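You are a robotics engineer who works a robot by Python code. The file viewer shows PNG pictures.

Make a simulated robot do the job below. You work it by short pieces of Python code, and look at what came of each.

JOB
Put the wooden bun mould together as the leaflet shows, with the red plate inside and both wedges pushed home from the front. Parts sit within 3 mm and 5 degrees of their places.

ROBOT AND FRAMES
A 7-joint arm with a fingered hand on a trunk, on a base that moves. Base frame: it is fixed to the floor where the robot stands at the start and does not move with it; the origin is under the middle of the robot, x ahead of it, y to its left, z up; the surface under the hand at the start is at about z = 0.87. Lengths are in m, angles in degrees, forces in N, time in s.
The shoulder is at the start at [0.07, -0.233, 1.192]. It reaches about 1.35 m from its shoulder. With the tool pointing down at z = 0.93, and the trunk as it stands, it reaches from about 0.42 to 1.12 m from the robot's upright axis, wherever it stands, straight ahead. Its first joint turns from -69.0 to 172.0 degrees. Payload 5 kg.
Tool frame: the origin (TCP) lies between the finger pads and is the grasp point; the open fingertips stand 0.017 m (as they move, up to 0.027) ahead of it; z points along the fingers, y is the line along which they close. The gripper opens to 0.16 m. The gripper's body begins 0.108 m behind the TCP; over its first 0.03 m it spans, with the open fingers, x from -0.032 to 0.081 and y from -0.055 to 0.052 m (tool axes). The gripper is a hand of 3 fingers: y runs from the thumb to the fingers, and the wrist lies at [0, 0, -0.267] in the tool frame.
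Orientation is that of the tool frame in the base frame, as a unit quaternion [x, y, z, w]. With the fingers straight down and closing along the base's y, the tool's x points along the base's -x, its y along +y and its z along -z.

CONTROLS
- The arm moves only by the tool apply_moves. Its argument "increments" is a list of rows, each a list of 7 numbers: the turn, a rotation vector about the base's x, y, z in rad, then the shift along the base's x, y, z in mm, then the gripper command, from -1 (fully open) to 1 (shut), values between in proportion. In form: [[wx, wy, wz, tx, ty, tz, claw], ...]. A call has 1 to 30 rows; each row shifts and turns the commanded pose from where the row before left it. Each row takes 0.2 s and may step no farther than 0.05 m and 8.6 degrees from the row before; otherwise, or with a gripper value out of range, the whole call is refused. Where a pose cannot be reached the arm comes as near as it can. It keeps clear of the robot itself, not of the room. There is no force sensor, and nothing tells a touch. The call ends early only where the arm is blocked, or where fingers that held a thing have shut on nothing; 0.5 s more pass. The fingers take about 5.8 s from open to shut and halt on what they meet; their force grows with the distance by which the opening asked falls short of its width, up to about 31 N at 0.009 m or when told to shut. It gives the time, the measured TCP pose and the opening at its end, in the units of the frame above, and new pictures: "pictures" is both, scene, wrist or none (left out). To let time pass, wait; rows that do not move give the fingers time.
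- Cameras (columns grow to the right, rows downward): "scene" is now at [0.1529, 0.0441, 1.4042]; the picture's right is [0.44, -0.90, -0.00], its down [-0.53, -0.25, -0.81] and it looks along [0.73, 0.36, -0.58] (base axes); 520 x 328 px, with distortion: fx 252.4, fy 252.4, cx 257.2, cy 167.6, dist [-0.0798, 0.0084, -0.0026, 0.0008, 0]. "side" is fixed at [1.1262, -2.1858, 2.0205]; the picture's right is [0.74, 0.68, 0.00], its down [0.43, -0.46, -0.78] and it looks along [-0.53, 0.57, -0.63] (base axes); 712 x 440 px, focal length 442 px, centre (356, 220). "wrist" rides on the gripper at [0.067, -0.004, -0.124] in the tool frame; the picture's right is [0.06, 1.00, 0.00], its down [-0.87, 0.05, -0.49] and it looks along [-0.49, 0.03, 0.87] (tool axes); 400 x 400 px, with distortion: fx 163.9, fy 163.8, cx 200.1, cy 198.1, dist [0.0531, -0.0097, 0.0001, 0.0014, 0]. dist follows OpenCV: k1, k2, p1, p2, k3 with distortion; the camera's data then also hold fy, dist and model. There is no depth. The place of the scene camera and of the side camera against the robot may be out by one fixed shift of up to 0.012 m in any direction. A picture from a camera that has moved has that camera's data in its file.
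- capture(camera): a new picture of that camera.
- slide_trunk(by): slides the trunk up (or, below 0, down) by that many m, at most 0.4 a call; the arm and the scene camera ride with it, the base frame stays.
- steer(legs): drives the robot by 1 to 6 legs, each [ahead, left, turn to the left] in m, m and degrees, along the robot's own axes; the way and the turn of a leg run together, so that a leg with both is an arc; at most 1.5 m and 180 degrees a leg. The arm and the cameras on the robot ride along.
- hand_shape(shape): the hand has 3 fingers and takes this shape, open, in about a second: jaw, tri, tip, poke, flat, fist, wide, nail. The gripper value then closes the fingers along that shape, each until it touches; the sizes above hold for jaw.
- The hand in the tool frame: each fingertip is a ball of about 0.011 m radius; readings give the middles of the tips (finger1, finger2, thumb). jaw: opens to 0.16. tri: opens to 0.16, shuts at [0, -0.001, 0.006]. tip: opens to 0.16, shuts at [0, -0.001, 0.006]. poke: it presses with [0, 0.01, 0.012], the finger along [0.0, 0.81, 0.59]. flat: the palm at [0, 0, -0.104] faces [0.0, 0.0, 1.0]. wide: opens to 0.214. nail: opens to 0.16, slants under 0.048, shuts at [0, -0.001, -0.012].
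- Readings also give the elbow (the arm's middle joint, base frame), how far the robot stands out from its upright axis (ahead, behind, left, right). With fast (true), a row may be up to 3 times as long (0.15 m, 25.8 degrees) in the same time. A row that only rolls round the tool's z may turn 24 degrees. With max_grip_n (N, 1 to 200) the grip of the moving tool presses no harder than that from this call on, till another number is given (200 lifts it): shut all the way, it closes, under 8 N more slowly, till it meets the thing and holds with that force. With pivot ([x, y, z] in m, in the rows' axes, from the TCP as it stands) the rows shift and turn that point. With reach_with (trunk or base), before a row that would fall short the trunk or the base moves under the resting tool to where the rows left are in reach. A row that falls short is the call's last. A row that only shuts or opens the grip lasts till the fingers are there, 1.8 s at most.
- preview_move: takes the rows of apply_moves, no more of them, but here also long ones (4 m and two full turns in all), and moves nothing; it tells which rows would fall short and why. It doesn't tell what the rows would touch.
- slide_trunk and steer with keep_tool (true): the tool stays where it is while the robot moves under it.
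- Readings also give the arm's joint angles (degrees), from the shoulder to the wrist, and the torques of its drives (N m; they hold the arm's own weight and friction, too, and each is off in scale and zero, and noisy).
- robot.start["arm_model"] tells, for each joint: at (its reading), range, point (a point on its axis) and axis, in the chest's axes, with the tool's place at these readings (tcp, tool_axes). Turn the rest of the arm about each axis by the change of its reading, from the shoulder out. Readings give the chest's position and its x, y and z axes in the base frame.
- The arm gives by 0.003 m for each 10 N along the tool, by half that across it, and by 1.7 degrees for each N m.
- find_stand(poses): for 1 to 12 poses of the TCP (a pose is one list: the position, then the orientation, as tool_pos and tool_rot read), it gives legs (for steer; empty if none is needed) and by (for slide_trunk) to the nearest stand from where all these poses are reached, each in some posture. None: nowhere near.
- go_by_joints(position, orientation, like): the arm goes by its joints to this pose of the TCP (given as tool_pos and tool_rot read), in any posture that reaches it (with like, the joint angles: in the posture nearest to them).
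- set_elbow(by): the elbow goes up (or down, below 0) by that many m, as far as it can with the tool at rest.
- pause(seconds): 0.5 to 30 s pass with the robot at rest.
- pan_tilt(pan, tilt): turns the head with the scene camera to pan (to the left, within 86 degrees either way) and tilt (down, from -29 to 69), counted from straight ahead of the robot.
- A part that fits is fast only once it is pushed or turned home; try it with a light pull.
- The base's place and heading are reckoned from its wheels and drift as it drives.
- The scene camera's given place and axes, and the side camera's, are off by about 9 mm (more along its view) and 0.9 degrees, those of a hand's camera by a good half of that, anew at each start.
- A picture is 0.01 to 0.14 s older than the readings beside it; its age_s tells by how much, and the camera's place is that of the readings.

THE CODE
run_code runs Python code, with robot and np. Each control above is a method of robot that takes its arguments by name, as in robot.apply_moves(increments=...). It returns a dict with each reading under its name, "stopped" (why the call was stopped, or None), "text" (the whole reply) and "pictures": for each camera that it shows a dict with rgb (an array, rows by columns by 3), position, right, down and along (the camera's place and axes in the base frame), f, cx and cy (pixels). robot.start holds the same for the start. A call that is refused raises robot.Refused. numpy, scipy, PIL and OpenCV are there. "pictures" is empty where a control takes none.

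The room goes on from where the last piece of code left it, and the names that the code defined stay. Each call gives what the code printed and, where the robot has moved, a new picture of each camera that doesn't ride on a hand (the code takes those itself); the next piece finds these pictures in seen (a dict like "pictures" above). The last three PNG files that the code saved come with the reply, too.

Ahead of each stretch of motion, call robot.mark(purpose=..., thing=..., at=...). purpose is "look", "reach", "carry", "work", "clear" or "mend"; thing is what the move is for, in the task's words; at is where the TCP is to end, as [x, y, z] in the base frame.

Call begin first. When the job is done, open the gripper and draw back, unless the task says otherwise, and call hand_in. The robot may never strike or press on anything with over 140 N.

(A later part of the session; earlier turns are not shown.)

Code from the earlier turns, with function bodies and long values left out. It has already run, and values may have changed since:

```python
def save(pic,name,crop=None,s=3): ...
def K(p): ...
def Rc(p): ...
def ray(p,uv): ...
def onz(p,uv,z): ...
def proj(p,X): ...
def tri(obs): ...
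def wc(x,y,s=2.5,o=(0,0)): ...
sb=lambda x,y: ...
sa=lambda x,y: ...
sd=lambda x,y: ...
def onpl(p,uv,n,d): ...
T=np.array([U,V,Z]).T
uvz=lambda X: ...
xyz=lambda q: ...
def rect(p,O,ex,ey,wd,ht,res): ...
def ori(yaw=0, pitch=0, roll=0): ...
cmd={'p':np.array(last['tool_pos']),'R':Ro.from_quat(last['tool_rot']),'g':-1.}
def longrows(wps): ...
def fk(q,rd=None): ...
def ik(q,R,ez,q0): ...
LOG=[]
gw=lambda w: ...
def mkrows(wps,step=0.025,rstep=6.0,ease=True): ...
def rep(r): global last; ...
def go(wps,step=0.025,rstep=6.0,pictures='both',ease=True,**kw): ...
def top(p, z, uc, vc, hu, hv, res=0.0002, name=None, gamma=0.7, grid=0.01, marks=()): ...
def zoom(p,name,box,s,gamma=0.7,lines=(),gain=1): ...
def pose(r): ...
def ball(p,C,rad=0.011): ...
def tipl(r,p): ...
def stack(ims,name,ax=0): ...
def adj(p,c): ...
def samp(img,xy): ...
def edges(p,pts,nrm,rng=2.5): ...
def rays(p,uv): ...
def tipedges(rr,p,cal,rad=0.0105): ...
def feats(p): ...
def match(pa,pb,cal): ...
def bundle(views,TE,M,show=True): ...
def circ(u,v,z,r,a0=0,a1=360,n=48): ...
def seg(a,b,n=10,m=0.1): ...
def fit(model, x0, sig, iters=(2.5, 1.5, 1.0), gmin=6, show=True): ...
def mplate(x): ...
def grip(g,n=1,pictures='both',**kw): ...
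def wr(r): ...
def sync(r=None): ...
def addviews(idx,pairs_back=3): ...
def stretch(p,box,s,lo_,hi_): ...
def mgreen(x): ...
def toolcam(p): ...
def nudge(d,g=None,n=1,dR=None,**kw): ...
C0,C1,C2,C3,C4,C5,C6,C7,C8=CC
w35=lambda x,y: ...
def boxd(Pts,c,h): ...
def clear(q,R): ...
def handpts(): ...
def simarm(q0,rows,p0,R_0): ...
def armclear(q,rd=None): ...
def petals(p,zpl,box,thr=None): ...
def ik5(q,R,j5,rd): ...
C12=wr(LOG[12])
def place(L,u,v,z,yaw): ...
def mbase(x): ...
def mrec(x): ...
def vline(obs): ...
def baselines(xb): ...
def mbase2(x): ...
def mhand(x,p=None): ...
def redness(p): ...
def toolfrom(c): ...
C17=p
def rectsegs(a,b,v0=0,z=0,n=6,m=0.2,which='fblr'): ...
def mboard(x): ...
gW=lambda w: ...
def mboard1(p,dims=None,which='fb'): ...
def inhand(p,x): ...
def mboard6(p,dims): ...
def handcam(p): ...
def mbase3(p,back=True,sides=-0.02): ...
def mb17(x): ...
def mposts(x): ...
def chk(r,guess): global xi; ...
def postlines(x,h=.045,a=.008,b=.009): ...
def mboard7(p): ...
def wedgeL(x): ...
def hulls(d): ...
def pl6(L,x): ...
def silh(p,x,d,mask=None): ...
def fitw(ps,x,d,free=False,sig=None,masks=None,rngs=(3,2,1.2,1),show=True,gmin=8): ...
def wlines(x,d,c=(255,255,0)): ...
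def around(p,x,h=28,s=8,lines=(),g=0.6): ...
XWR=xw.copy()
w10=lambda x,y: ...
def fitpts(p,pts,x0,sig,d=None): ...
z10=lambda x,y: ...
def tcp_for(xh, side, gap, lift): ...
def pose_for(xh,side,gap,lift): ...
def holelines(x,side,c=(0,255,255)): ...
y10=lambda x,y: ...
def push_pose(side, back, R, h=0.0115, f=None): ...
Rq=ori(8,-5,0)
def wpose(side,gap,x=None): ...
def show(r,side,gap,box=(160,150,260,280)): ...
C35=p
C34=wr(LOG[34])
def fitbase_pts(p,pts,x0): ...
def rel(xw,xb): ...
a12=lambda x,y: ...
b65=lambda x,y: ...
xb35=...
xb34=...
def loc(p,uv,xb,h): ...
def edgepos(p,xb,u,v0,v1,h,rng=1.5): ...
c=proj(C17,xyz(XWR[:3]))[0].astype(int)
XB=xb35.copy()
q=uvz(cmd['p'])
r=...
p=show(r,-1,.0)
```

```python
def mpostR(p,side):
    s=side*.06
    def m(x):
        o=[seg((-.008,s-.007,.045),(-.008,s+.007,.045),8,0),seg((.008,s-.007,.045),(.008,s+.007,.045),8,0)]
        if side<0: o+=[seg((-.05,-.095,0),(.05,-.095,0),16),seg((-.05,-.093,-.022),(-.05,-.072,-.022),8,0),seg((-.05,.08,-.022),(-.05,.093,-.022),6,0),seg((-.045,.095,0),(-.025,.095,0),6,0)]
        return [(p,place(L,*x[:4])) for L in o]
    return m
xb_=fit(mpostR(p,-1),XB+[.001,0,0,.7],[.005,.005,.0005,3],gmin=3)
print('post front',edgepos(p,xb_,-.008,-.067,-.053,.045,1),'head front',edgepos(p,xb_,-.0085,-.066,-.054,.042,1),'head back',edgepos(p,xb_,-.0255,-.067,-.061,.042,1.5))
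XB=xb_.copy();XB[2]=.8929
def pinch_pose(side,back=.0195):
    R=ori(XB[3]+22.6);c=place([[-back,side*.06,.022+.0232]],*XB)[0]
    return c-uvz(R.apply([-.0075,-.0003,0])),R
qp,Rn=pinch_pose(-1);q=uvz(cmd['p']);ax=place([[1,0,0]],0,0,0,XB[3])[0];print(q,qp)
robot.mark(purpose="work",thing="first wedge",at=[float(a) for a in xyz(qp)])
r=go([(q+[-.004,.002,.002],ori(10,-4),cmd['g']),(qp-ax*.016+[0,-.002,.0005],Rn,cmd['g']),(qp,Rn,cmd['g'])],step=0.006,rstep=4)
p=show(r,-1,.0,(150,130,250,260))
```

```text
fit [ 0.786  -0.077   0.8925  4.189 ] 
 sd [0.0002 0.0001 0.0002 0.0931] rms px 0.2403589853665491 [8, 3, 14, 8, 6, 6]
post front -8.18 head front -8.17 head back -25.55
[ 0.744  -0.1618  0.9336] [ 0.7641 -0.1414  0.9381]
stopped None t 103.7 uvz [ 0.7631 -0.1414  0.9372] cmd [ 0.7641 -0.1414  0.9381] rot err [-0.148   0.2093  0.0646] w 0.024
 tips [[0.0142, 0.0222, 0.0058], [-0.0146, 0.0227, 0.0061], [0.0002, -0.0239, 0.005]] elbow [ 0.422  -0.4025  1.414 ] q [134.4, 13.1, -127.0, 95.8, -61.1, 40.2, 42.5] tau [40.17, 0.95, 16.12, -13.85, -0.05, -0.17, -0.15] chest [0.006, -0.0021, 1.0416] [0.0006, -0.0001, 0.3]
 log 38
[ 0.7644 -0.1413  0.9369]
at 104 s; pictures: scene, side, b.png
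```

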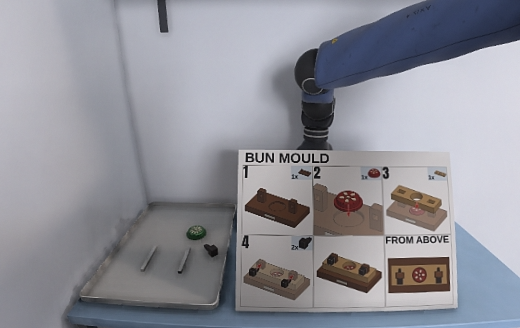

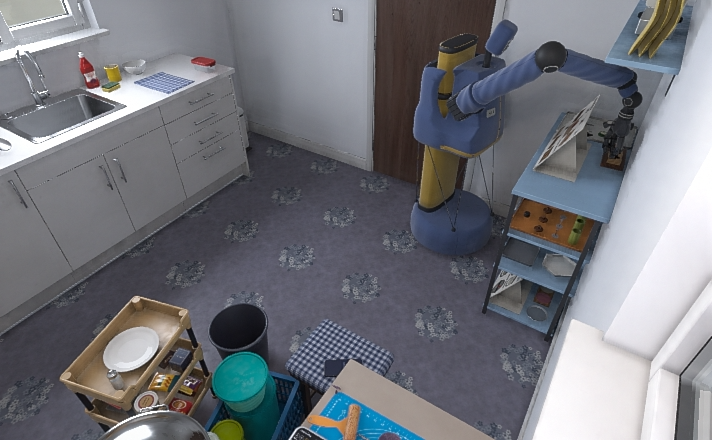

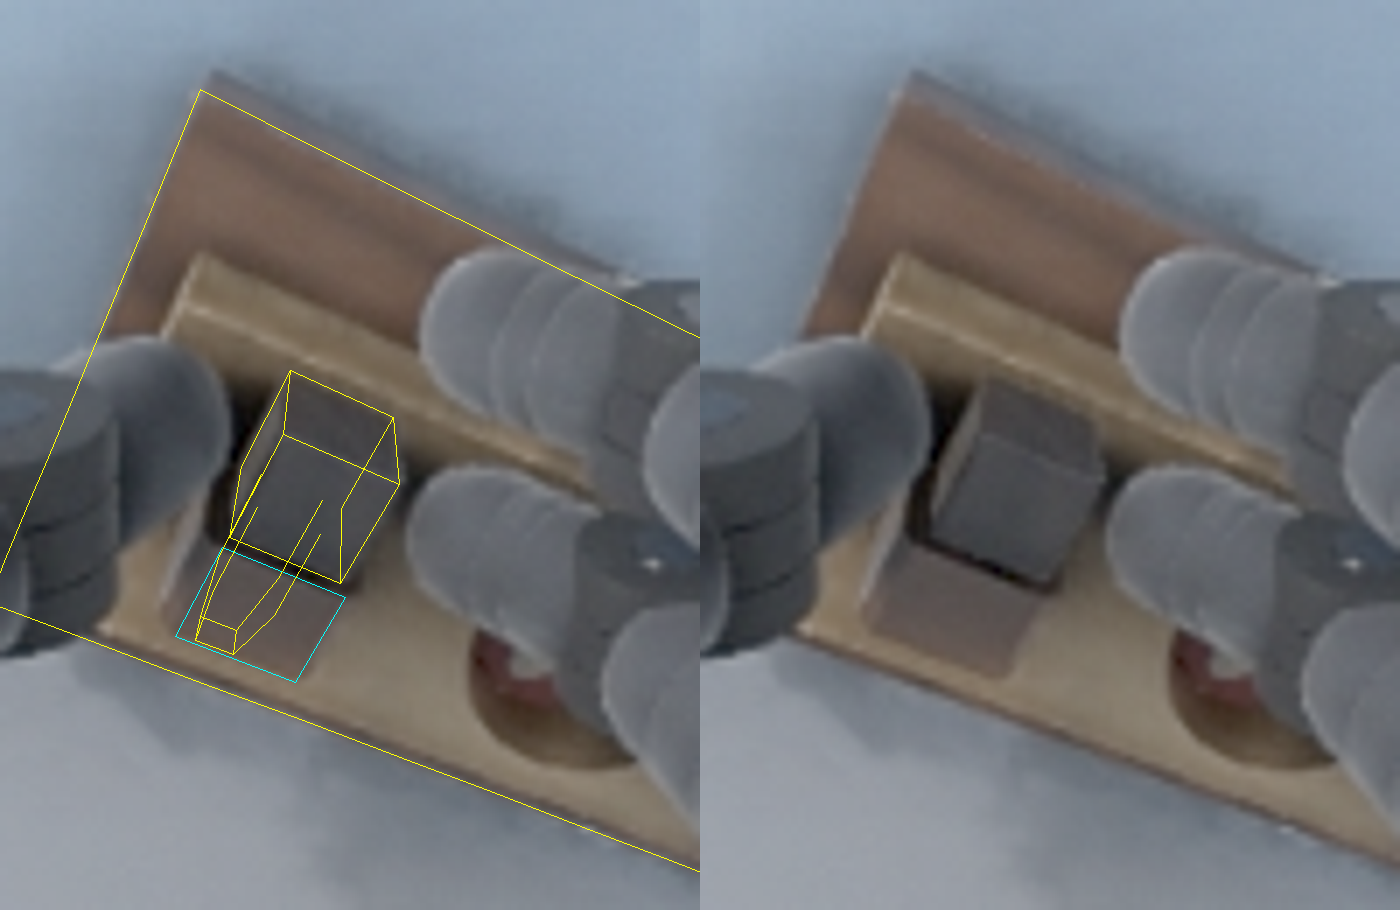

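```python
r=grip(gW(.0105),2,max_grip_n=5)
pa=wr(r)
r=nudge(-ax*0.003,n=3)
p=wr(r)
stack([zoom(c,None,(150,130,250,260),7,0.6,baselines([*XB,.05,.095])[:1]) for c in (pa,p)],'b.png',1)
for c in (pa,p): print('post front',edgepos(c,XB,-.0085,-.067,-.053,.045,1),'post back',edgepos(c,XB,.007,-.067,-.053,.045,2.5),'head back',edgepos(c,XB,-.0265,-.066,-.055,.042,2.5))
```

```text
stopped None t 105.0 uvz [ 0.7631 -0.1416  0.937 ] cmd [ 0.7641 -0.1414  0.9381] rot err [-0.1133 -0.0173  0.0646] w 0.0122
 tips [[0.0152, 0.0145, 0.0039], [-0.0151, 0.0185, 0.0055], [0.0003, -0.0156, 0.0049]] elbow [ 0.422  -0.4025  1.414 ] q [134.4, 13.1, -127.0, 95.9, -61.1, 40.1, 42.6] tau [41.06, 1.98, 16.22, -12.86, 0.34, 0.08, -0.16] chest [0.006, -0.0022, 1.0415] [0.0006, -0.0001, 0.3]
 log 39
stopped None t 106.1 uvz [ 0.7601 -0.1397  0.938 ] cmd [ 0.7611 -0.1416  0.9381] rot err [-0.1133 -0.0173  0.0646] w 0.011
 tips [[0.0152, 0.0145, 0.0039], [-0.0151, 0.0185, 0.0055], [0.0003, -0.0156, 0.0049]] elbow [ 0.4192 -0.4064  1.4129] q [134.6, 13.3, -126.8, 96.5, -61.2, 39.9, 42.9] tau [40.01, 0.63, 14.43, -14.52, -0.17, 0.5, -0.24] chest [0.0061, -0.0021, 1.0415] [0.0006, -0.0001, 0.3]
 log 40
post front -8.15 post back 7.8 head back -26.11
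post front -9.17 post back 8.58 head back -26.34
at 106 s; pictures: scene, side, b.png
```

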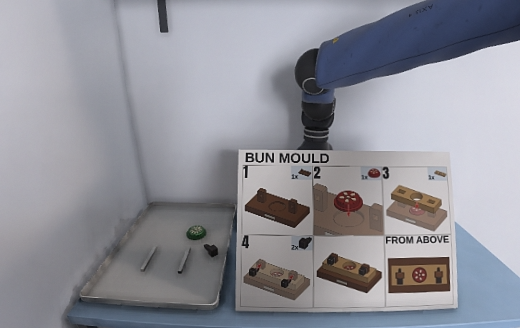

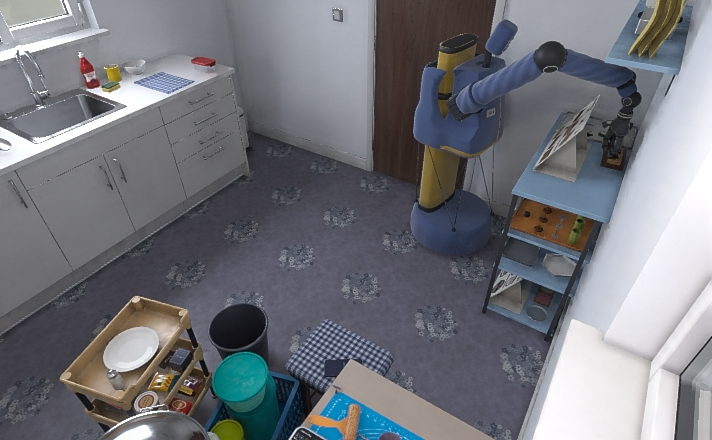

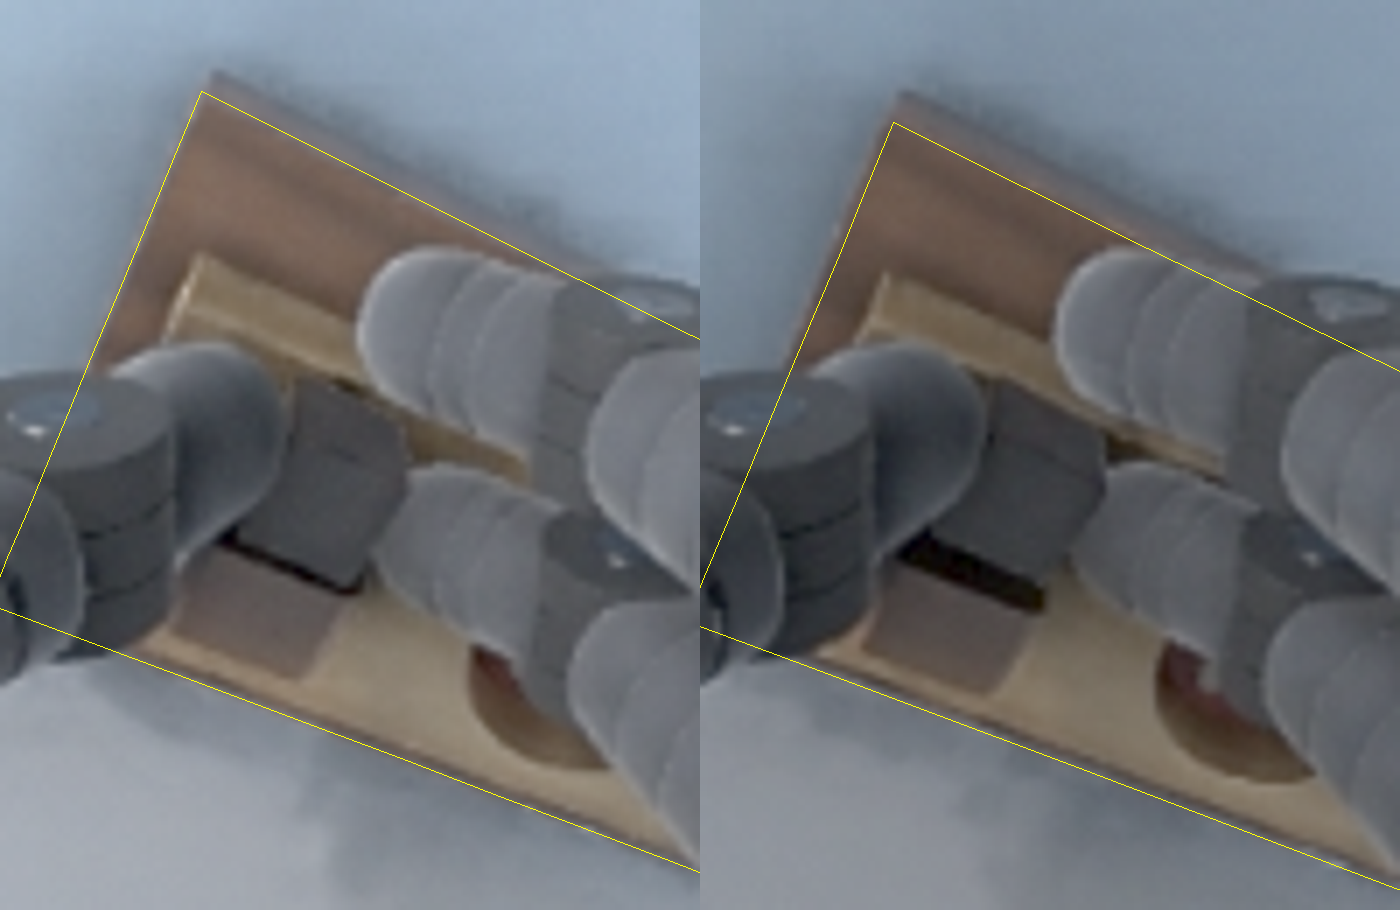

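```python
robot.mark(purpose="work",thing="first wedge",at=[float(a) for a in xyz(qp+ax*0.016)])
r=nudge(-ax*0.005,n=2)
pa=wr(r)
r=grip(gW(.005),1,pictures='none',max_grip_n=18)
r=go([(qp+ax*0.001,Rn,cmd['g'])],step=0.003)
p=wr(r)
stack([zoom(c,None,(150,130,250,260),7,0.6,baselines([*XB,.05,.095])[:1]) for c in (pa,p)],'b.png',1)
```

```text
stopped None t 107.0 uvz [ 0.7534 -0.1403  0.938 ] cmd [ 0.7561 -0.142   0.9381] rot err [-0.1133 -0.0173  0.0646] w 0.0108
 tips [[0.0152, 0.0145, 0.0039], [-0.0151, 0.0185, 0.0055], [0.0003, -0.0146, 0.005]] elbow [ 0.4194 -0.4095  1.414 ] q [134.7, 13.7, -126.5, 97.2, -61.2, 39.6, 43.3] tau [38.91, 0.78, 15.79, -14.42, 0.01, 0.17, -0.22] chest [0.0059, -0.0021, 1.0416] [0.0006, -0.0001, 0.3]
 log 41
stopped None t 107.7 uvz [ 0.7536 -0.1409  0.9376] cmd [ 0.7561 -0.142   0.9381] rot err [-0.1306  0.096   0.0646] w 0.009
 tips [[0.0151, 0.0043, 0.0021], [-0.0151, 0.0185, 0.0055], [0.0, -0.0131, 0.0043]] elbow [ 0.4194 -0.4095  1.414 ] q [134.7, 13.7, -126.5, 97.2, -61.2, 39.7, 43.3] tau [40.29, 0.76, 17.03, -12.38, 0.24, 0.31, -0.07] chest [0.0061, -0.0022, 1.0415] [0.0006, -0.0001, 0.3]
stopped None t 109.3 uvz [ 0.7648 -0.1396  0.9391] cmd [ 0.7651 -0.1413  0.9381] rot err [-0.1479  0.2092  0.1735] w 0.0075
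 tips [[0.015, 0.0102, 0.0041], [-0.0151, 0.0185, 0.0055], [0.0002, -0.0143, 0.0049]] elbow [ 0.4229 -0.4076  1.4116] q [134.3, 13.1, -126.8, 95.7, -61.4, 40.2, 42.3] tau [39.12, 1.09, 16.09, -16.0, 0.79, -0.42, 0.03] chest [0.0057, -0.0022, 1.0415] [0.0006, -0.0001, 0.3]
 log 42
at 109 s; pictures: scene, side, b.png
```

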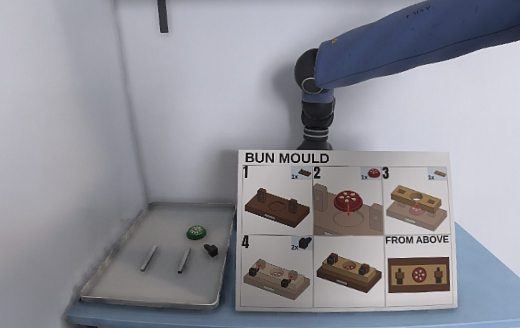

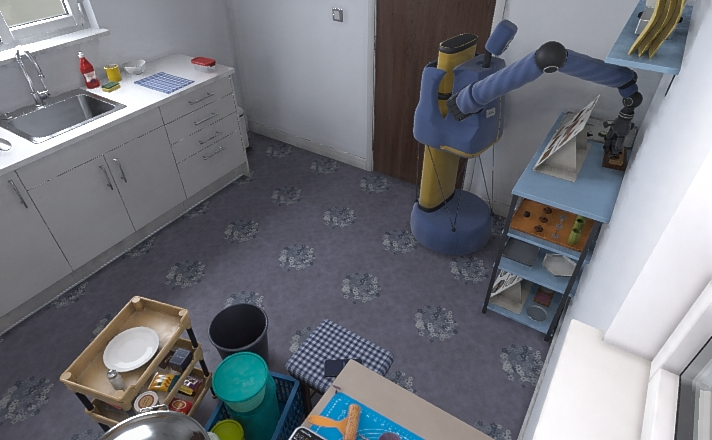

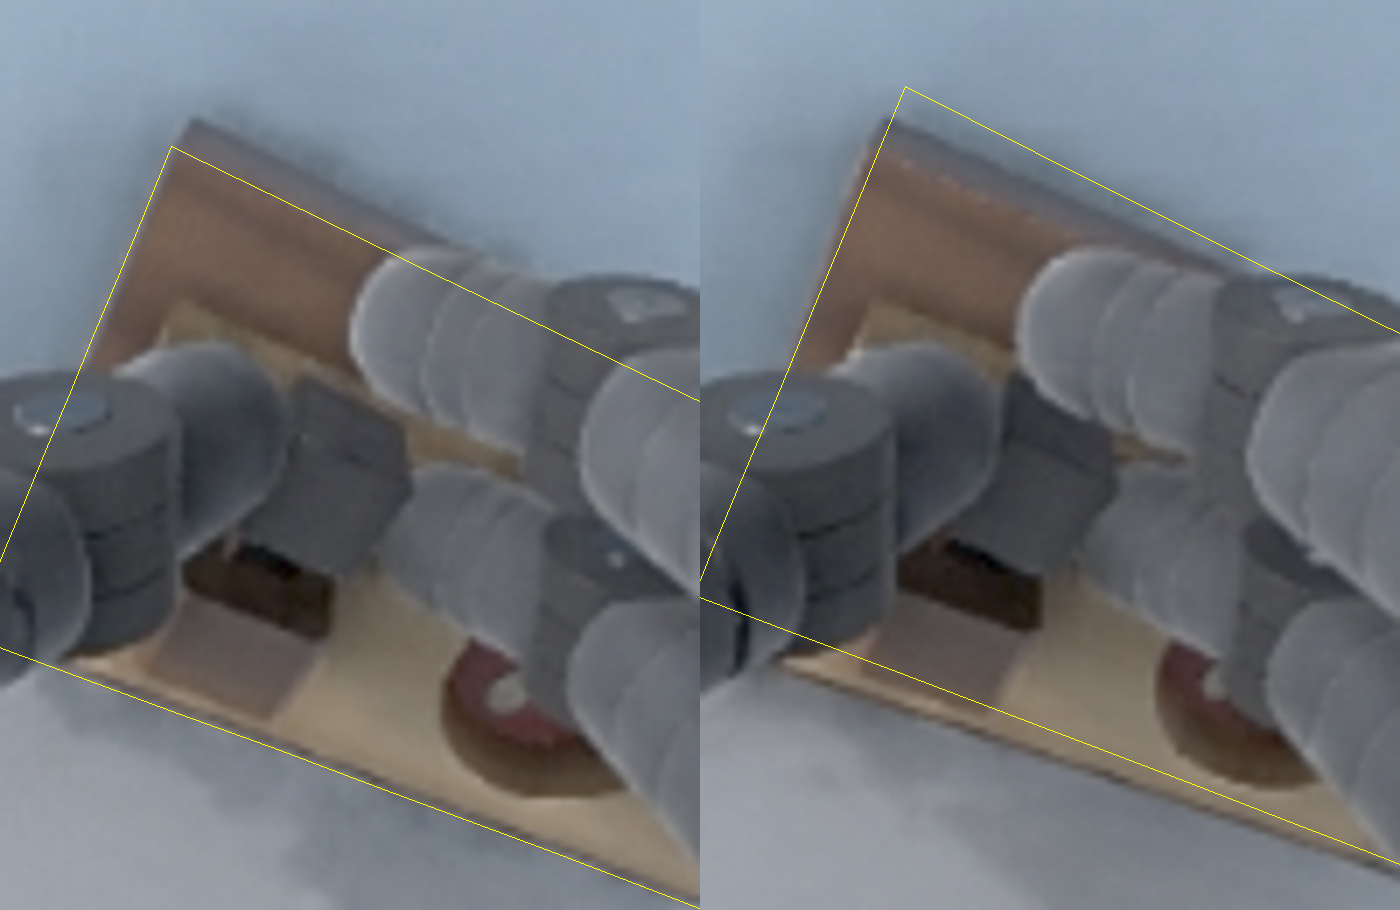

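```python
b7=lambda x,y: wc(x%700,y,7,(150,130))
XB=fitbase_pts(p,[((-.05,-.095,0),b7(872,147)),((-.05,-.095,-.022),b7(887,119)),((-.008,-.051,.045),b7(1028,631)),((.008,-.051,.045),b7(987,713)),((-.05,-.045,-.022),b7(1135,230))][:4],XB+[.004,0,0,3])
def mfront(p):
    def m(x):
        o=[seg((-.05,-.092,-.022),(-.05,-.05,-.022),12,0),seg((-.048,-.095,0),(-.018,-.095,0),8,0),seg((.05,-.075,0),(.05,.02,0),16,0),seg((-.008,-.067,.045),(-.008,-.053,.045),8,0)]
        return [(p,place(L,*x[:4])) for L in o]
    return m
XB=fit(mfront(p),XB,[.005,.005,.0005,3],gmin=3);XB[2]=.8929
print('back corners',place([[.05,-.095,0],[.05,.095,0]],*XB))
ax=place([[1,0,0]],0,0,0,XB[3])[0]
Rq=ori(13,-5,0);q=uvz(cmd['p']);qb=push_pose(-1,0.036,Rq,0.0105);print(q,qb)
robot.mark(purpose="mend",thing="first wedge",at=[float(a) for a in xyz(push_pose(-1,0.020,Rq,0.0105))])
r=grip(gW(.024),1,pictures='none')
r=go([(q-ax*.016,Rn,cmd['g']),(qb+[-.001,.012,.002],ori(18,-3),cmd['g']),(qb,Rq,cmd['g'])],step=0.007,rstep=4)
p=show(r,-1,.007)
```

```text
base [ 0.791  -0.0753  0.8925  7.3627] [-0.3  0.1  0.2 -0.4  0.1  0.1 -0.1  0.1]
fit [ 0.7909 -0.0758  0.8922  7.6154] 
 sd [0.0005 0.0002 0.0004 0.3444] rms px 0.41907110767537353 [12, 8, 14, 8]
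back corners [[ 0.8531 -0.1634  0.8929]
 [ 0.8279  0.0249  0.8929]]
[ 0.7651 -0.1413  0.9381] [ 0.7433 -0.1675  0.9332]
stopped None t 110.5 uvz [ 0.7652 -0.1392  0.9389] cmd [ 0.7651 -0.1413  0.9381] rot err [-0.1133 -0.0173  0.1735] w 0.0231
 tips [[0.0144, 0.0225, 0.0061], [-0.015, 0.0229, 0.0059], [0.0, -0.0243, 0.005]] elbow [ 0.4229 -0.4076  1.4116] q [134.3, 13.1, -126.8, 95.7, -61.4, 40.1, 42.4] tau [39.66, 1.28, 16.42, -14.43, -0.14, 0.02, -0.22] chest [0.006, -0.002, 1.0415] [0.0006, -0.0001, 0.3]
stopped None t 112.7 uvz [ 0.7429 -0.167   0.932 ] cmd [ 0.7433 -0.1675  0.9332] rot err [ 0.2819  0.0332 -0.0174] w 0.0236
 tips [[0.0144, 0.0225, 0.0061], [-0.0154, 0.0228, 0.0072], [0.0, -0.0243, 0.005]] elbow [ 0.4223 -0.4187  1.405 ] q [133.6, 14.5, -126.8, 95.8, -65.8, 43.2, 52.3] tau [40.08, -0.97, 15.56, -13.72, -0.37, 0.23, -0.18] chest [0.0052, -0.0019, 1.0423] [0.0006, -0.0001, 0.3]
 log 43
[ 0.7421 -0.1675  0.9333]
at 113 s; pictures: scene, side, b.png
```

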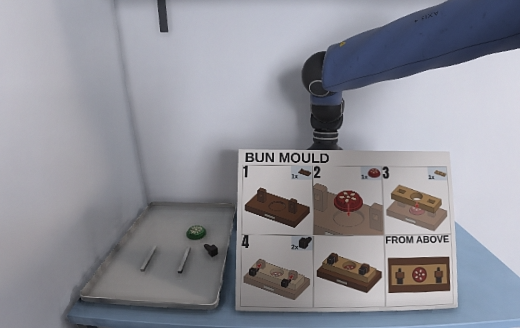

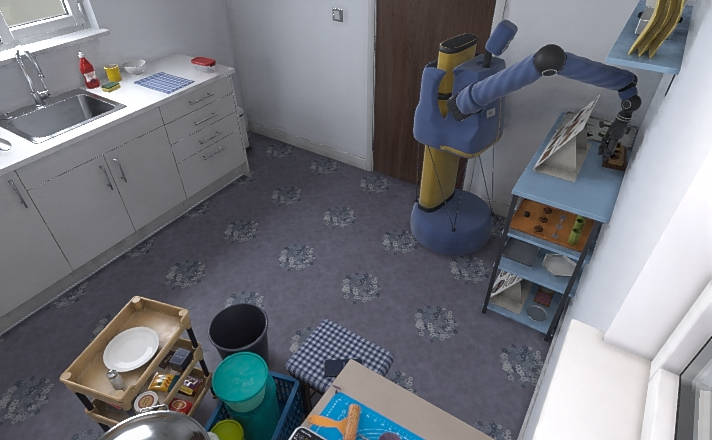

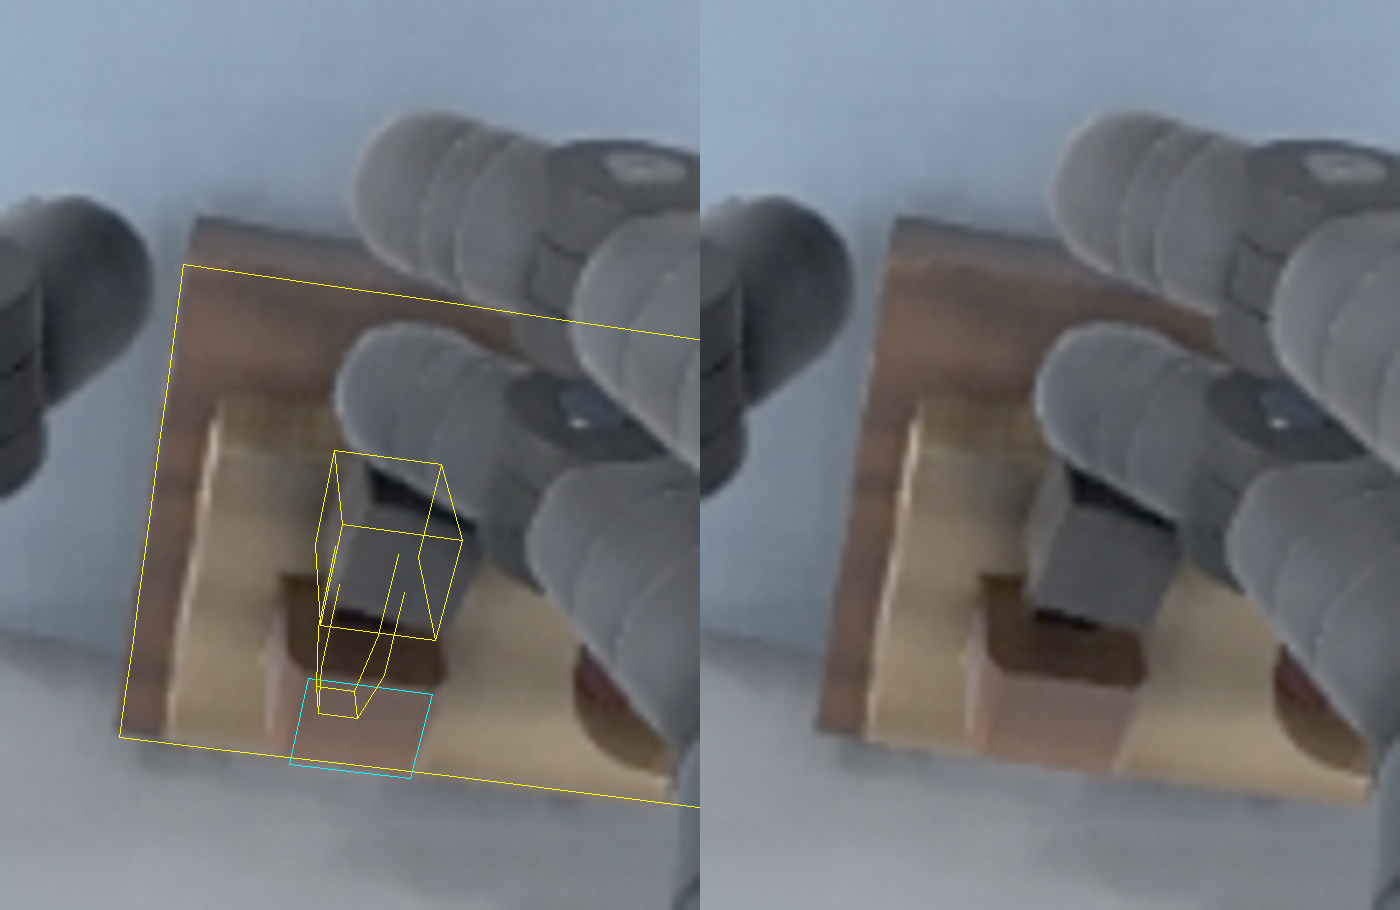

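```python
lat=place([[0,1,0]],0,0,0,XB[3])[0];g=cmd['g']
robot.mark(purpose="work",thing="first wedge",at=[float(a) for a in xyz(push_pose(-1,0.02,Rq,0.0105))])
r=go([(push_pose(-1,0.0365,Rq,0.0055)+lat*.002,Rq,g),(push_pose(-1,0.034,Rq,0.0045)+lat*.002,Rq,g),(push_pose(-1,0.0295,Rq,0.004)+lat*.0005,Rq,g),
      (push_pose(-1,0.031,Rq,0.006),Rq,g),(push_pose(-1,0.0305,Rq,0.011),Rq,g),(push_pose(-1,0.028,Rq,0.0113),Rq,g),(push_pose(-1,0.023,Rq,0.0108),Rq,g)],step=0.0025)
p=show(r,-1,.0)
```

```text
stopped None t 115.9 uvz [ 0.7557 -0.164   0.9334] cmd [ 0.7562 -0.1658  0.9335] rot err [0.2918 0.0335 0.2071] w 0.0236
 tips [[0.0144, 0.0225, 0.0061], [-0.0149, 0.0228, 0.0069], [0.0, -0.0243, 0.005]] elbow [ 0.4246 -0.4079  1.4066] q [133.4, 13.2, -127.9, 93.7, -65.3, 44.1, 51.2] tau [40.49, 0.49, 15.56, -15.92, 0.41, -0.51, -0.19] chest [0.0048, -0.0018, 1.0424] [0.0006, -0.0001, 0.3]
 log 44
[ 0.7545 -0.1649  0.9325]
at 116 s; pictures: scene, side, b.png
```

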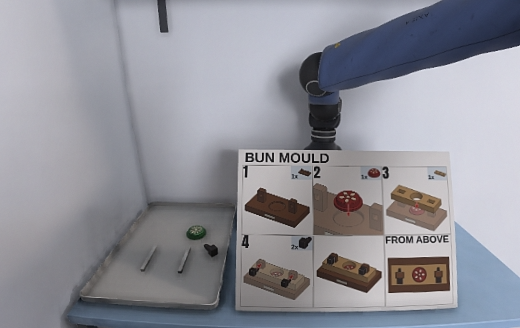

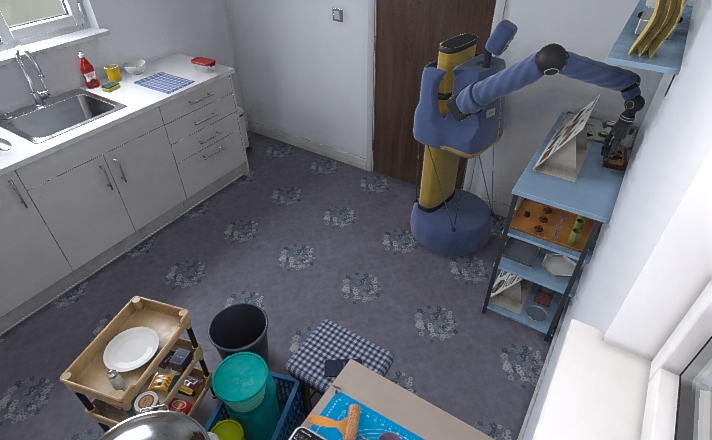

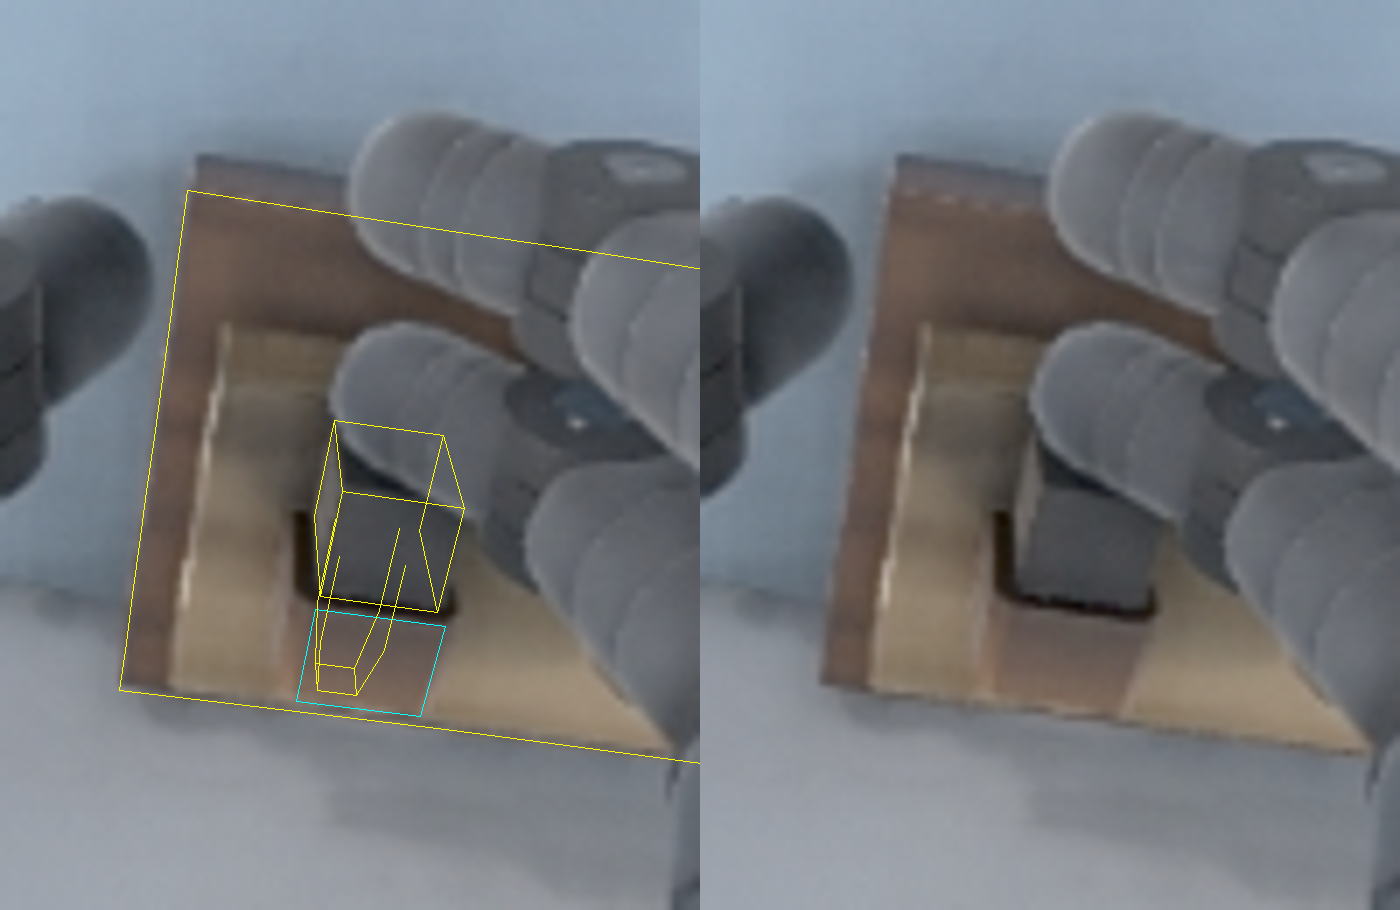

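```python
def force(r):
    # horizontal force on the tool from the torques of wrist joints 5 and 6
    q=np.array(r['joint angles'],float);J=[];p0=fk(q,r)[0][-1]
    for i in (4,5):
        qq=q.copy();qq[i]+=.01;J.append(uvz(fk(qq,r)[0][-1]-p0)[:2]/np.radians(.01))
    return np.linalg.solve(np.array(J),np.array(r['joint torques'][4:6]))
print(force(r))
for i in range(4):
    r=nudge(ax*0.003,n=2);F=force(r);print('F',F)
    if F[0]>9: break
p=show(r,-1,.0)
```

```text
[2.3523 0.4722]
stopped None t 116.6 uvz [ 0.7577 -0.1635  0.933 ] cmd [ 0.7592 -0.1654  0.9335] rot err [0.2918 0.0335 0.2071] w 0.0235
 tips [[0.0144, 0.0225, 0.0061], [-0.0148, 0.0231, 0.0071], [0.0, -0.0243, 0.005]] elbow [ 0.4282 -0.4056  1.404 ] q [133.3, 12.9, -128.1, 93.1, -65.4, 44.3, 50.8] tau [40.76, 0.98, 15.15, -14.04, 0.27, -0.31, -0.19] chest [0.0051, -0.0017, 1.0424] [0.0006, -0.0001, 0.3]
 log 45
F [1.4647 0.3448]
stopped None t 117.2 uvz [ 0.7598 -0.1649  0.9337] cmd [ 0.7622 -0.165   0.9335] rot err [0.0693 0.1461 0.463 ] w 0.0236
 tips [[0.0144, 0.0225, 0.0061], [-0.0151, 0.022, 0.006], [0.0, -0.0243, 0.005]] elbow [ 0.4297 -0.4023  1.4051] q [133.2, 12.7, -128.2, 92.7, -65.4, 44.5, 50.5] tau [41.88, 1.81, 14.81, -17.19, 1.02, -1.23, -0.06] chest [0.0048, -0.0019, 1.0424] [0.0006, -0.0001, 0.3]
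 log 46
F [5.7407 1.1937]
stopped None t 117.8 uvz [ 0.7621 -0.1646  0.9347] cmd [ 0.7651 -0.1646  0.9335] rot err [0.3117 0.0391 0.6785] w 0.0242
 tips [[0.0144, 0.0225, 0.0061], [-0.0144, 0.023, 0.0062], [0.0, -0.0243, 0.005]] elbow [ 0.4295 -0.4004  1.4039] q [133.1, 12.5, -128.3, 92.3, -65.5, 44.7, 50.0] tau [41.61, 2.46, 14.47, -19.8, 1.8, -2.2, 0.08] chest [0.0038, -0.0026, 1.0413] [0.0005, -0.0001, 0.3]
 log 47
F [10.2472  2.0233]
[ 0.7619 -0.1651  0.9343]
at 118 s; pictures: scene, side, b.png
```

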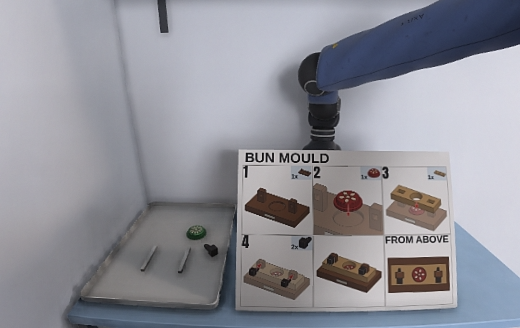

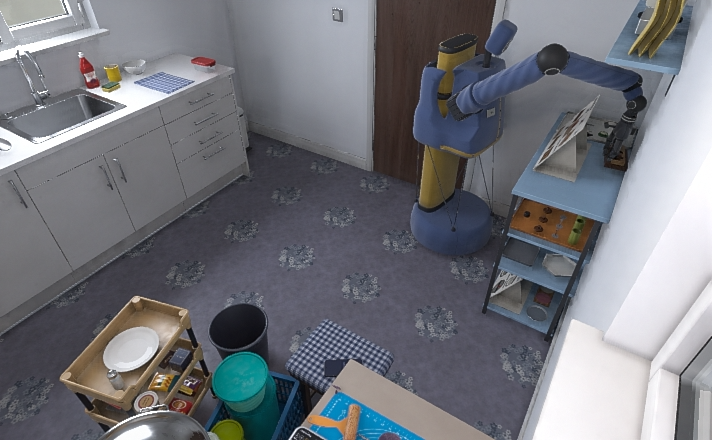

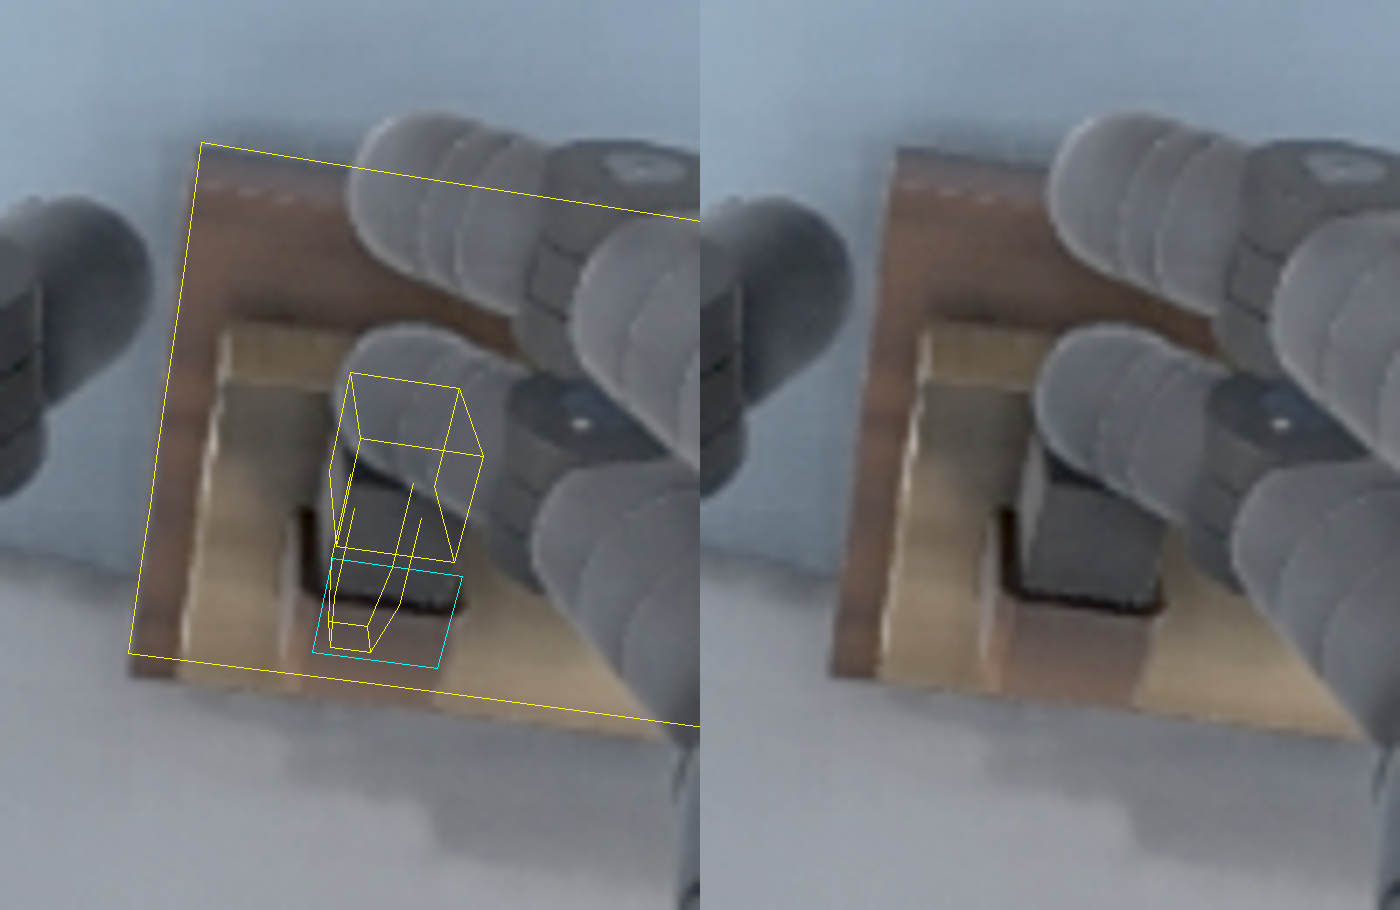

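```python
r=nudge(ax*0.003+[0,0,-.0007],n=2);print(force(r))
r=nudge(-ax*0.011+[0,0,.001],n=3)
p=wr(r)
XB=fit(mpostR(p,-1),XB+[.003,0,0,1.5],[.005,.005,.0005,3],iters=(3,2.5,1.5,1),gmin=3)
print('post front',edgepos(p,XB,-.008,-.067,-.053,.045,1),'head front',edgepos(p,XB,-.0085,-.066,-.054,.042,1),'head back',edgepos(p,XB,-.0255,-.067,-.061,.042,1.5))
XB[2]=.8929
print('back corners',place([[.05,-.095,0],[.05,.095,0]],*XB))
p=show(r,-1,.0)
```

```text
stopped None t 118.6 uvz [ 0.7634 -0.1631  0.9344] cmd [ 0.7681 -0.1642  0.9328] rot err [0.424  0.2769 0.8068] w 0.0242
 tips [[0.0144, 0.0225, 0.0061], [-0.0145, 0.0252, 0.0072], [0.0, -0.0243, 0.005]] elbow [ 0.4304 -0.3999  1.4038] q [132.9, 12.4, -128.4, 91.8, -65.5, 45.0, 49.4] tau [40.03, 1.24, 12.76, -20.76, 2.25, -3.58, 0.31] chest [0.0023, -0.002, 1.0406] [0.0005, -0.0001, 0.3]
 log 48
[15.627   1.0802]
stopped None t 119.7 uvz [ 0.7574 -0.164   0.9337] cmd [ 0.7572 -0.1657  0.9338] rot err [ 0.2905 -0.0811  0.0959] w 0.0227
 tips [[0.0144, 0.0225, 0.0061], [-0.0149, 0.0193, 0.0051], [0.0, -0.0243, 0.005]] elbow [ 0.4276 -0.408   1.4046] q [133.3, 13.2, -127.7, 93.5, -65.6, 44.1, 51.0] tau [40.87, 1.7, 14.85, -15.75, -0.46, 0.12, -0.01] chest [0.0042, -0.0018, 1.0417] [0.0007, -0.0001, 0.3]
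 log 49
fit [ 0.7959 -0.0729  0.8932  7.6915] 
 sd [0.0002 0.0002 0.0002 0.1105] rms px 0.2922405509813294 [8, 5, 13, 8, 5, 6]
post front -7.95 head front -8.03 head back -25.35
back corners [[ 0.8581 -0.1603  0.8929]
 [ 0.8327  0.028   0.8929]]
[ 0.7563 -0.1651  0.9334]
at 120 s; pictures: scene, side, b.png
```

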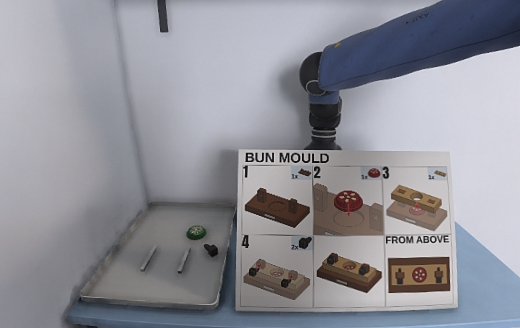

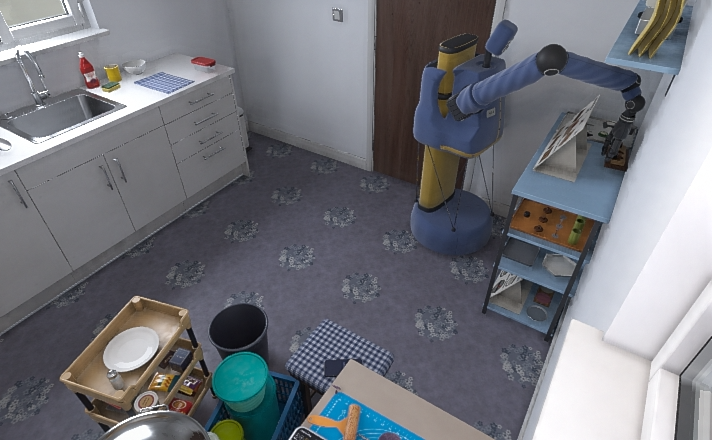

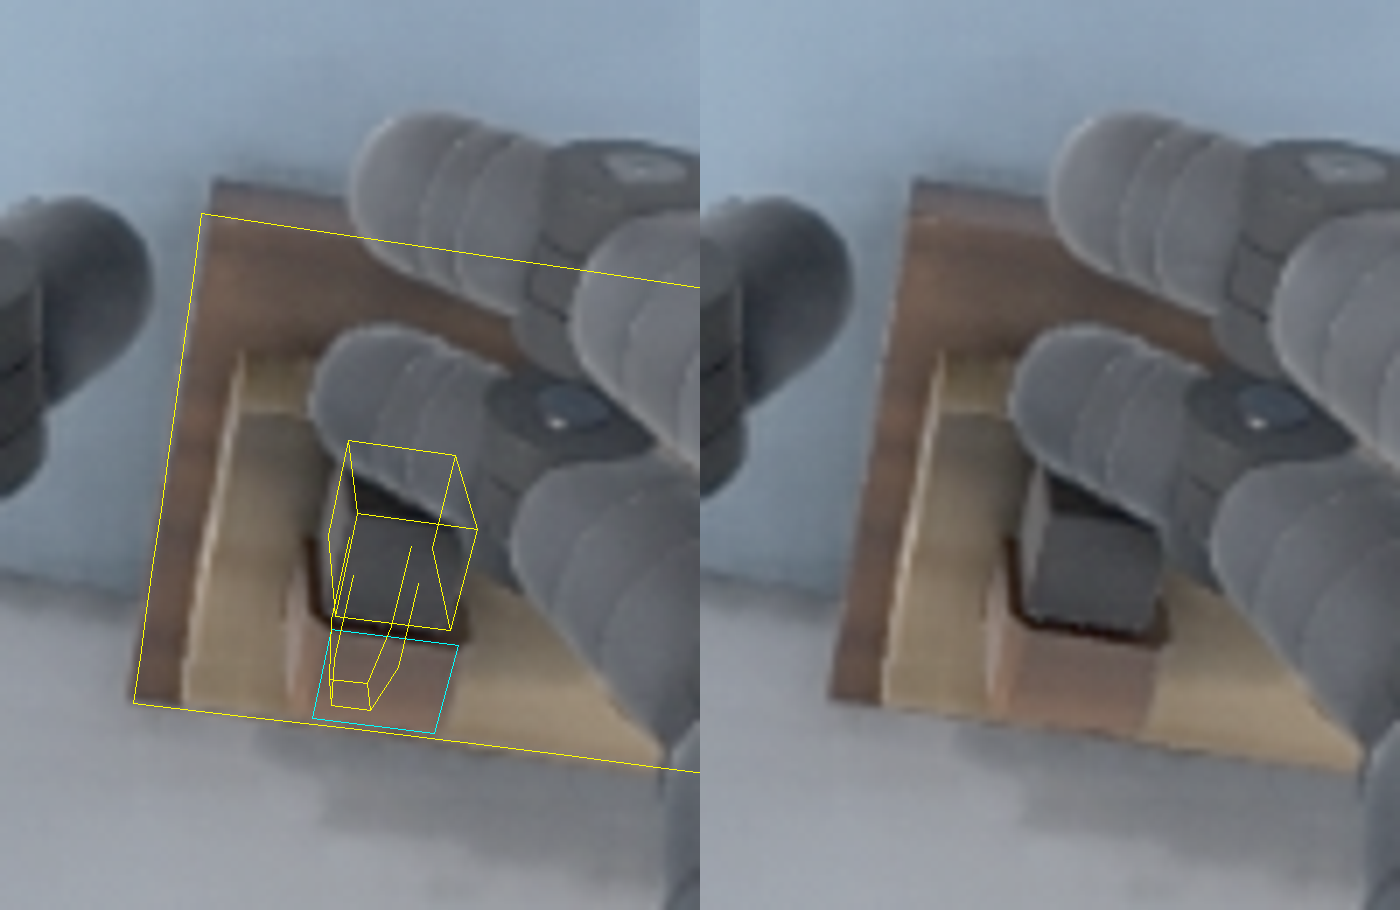

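```python
qp,Rn=pinch_pose(-1);q=uvz(cmd['p']);ax=place([[1,0,0]],0,0,0,XB[3])[0];qp=qp+[0,-.0005,0]
robot.mark(purpose="work",thing="first wedge",at=[float(a) for a in xyz(qp)])
g=gW(.028)
r=go([(q+[-.002,.004,.002],ori(15,-4),g),(qp-ax*.016+[0,-.001,.0005],Rn,g),(qp,Rn,g)],step=0.006,rstep=4)
p0=wr(r)
r=grip(gW(.0105),2,max_grip_n=5)
pa=wr(r)
r=nudge(-ax*0.003,n=3);print(force(r))
p=wr(r)
stack([zoom(c,None,(150,130,230,250),6,0.6,baselines([*XB,.05,.095])[:1]) for c in (p0,pa,p)],'b.png',1)
```

```text
stopped None t 122.0 uvz [ 0.7759 -0.1358  0.938 ] cmd [ 0.778  -0.139   0.9381] rot err [-0.0415  0.2253 -0.0679] w 0.0268
 tips [[0.0147, 0.0241, 0.0059], [-0.0148, 0.0237, 0.006], [-0.0003, -0.0254, 0.0055]] elbow [ 0.4276 -0.3928  1.4117] q [134.2, 11.7, -128.0, 93.7, -60.6, 41.3, 38.4] tau [40.71, 2.01, 14.67, -14.69, 0.04, 0.07, -0.09] chest [0.0041, -0.0017, 1.0422] [0.0006, -0.0001, 0.3]
 log 50
stopped None t 123.4 uvz [ 0.776  -0.1361  0.9378] cmd [ 0.778  -0.139   0.9381] rot err [-0.0415  0.2253 -0.0679] w 0.0123
 tips [[0.0145, 0.0141, 0.005], [-0.0152, 0.0177, 0.0058], [-0.0007, -0.0173, 0.0043]] elbow [ 0.4276 -0.3928  1.4117] q [134.2, 11.7, -128.0, 93.7, -60.6, 41.3, 38.4] tau [40.41, 1.93, 16.04, -13.64, 0.27, 0.11, -0.09] chest [0.0042, -0.0018, 1.0422] [0.0006, -0.0001, 0.3]
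 log 51
stopped None t 124.5 uvz [ 0.7737 -0.1385  0.9386] cmd [ 0.775  -0.1394  0.9381] rot err [-0.0415  0.2253 -0.0679] w 0.0103
 tips [[0.0149, 0.0149, 0.0054], [-0.0146, 0.0166, 0.0073], [-0.0002, -0.0166, 0.0047]] elbow [ 0.4252 -0.3954  1.4105] q [134.3, 12.0, -127.9, 94.1, -60.6, 41.2, 38.5] tau [41.54, 1.19, 14.76, -15.96, -0.1, 0.05, -0.27] chest [0.0053, -0.0029, 1.0421] [0.0006, -0.0001, 0.3]
 log 52
[-0.2977 -0.2481]
at 124 s; pictures: scene, side, b.png
```

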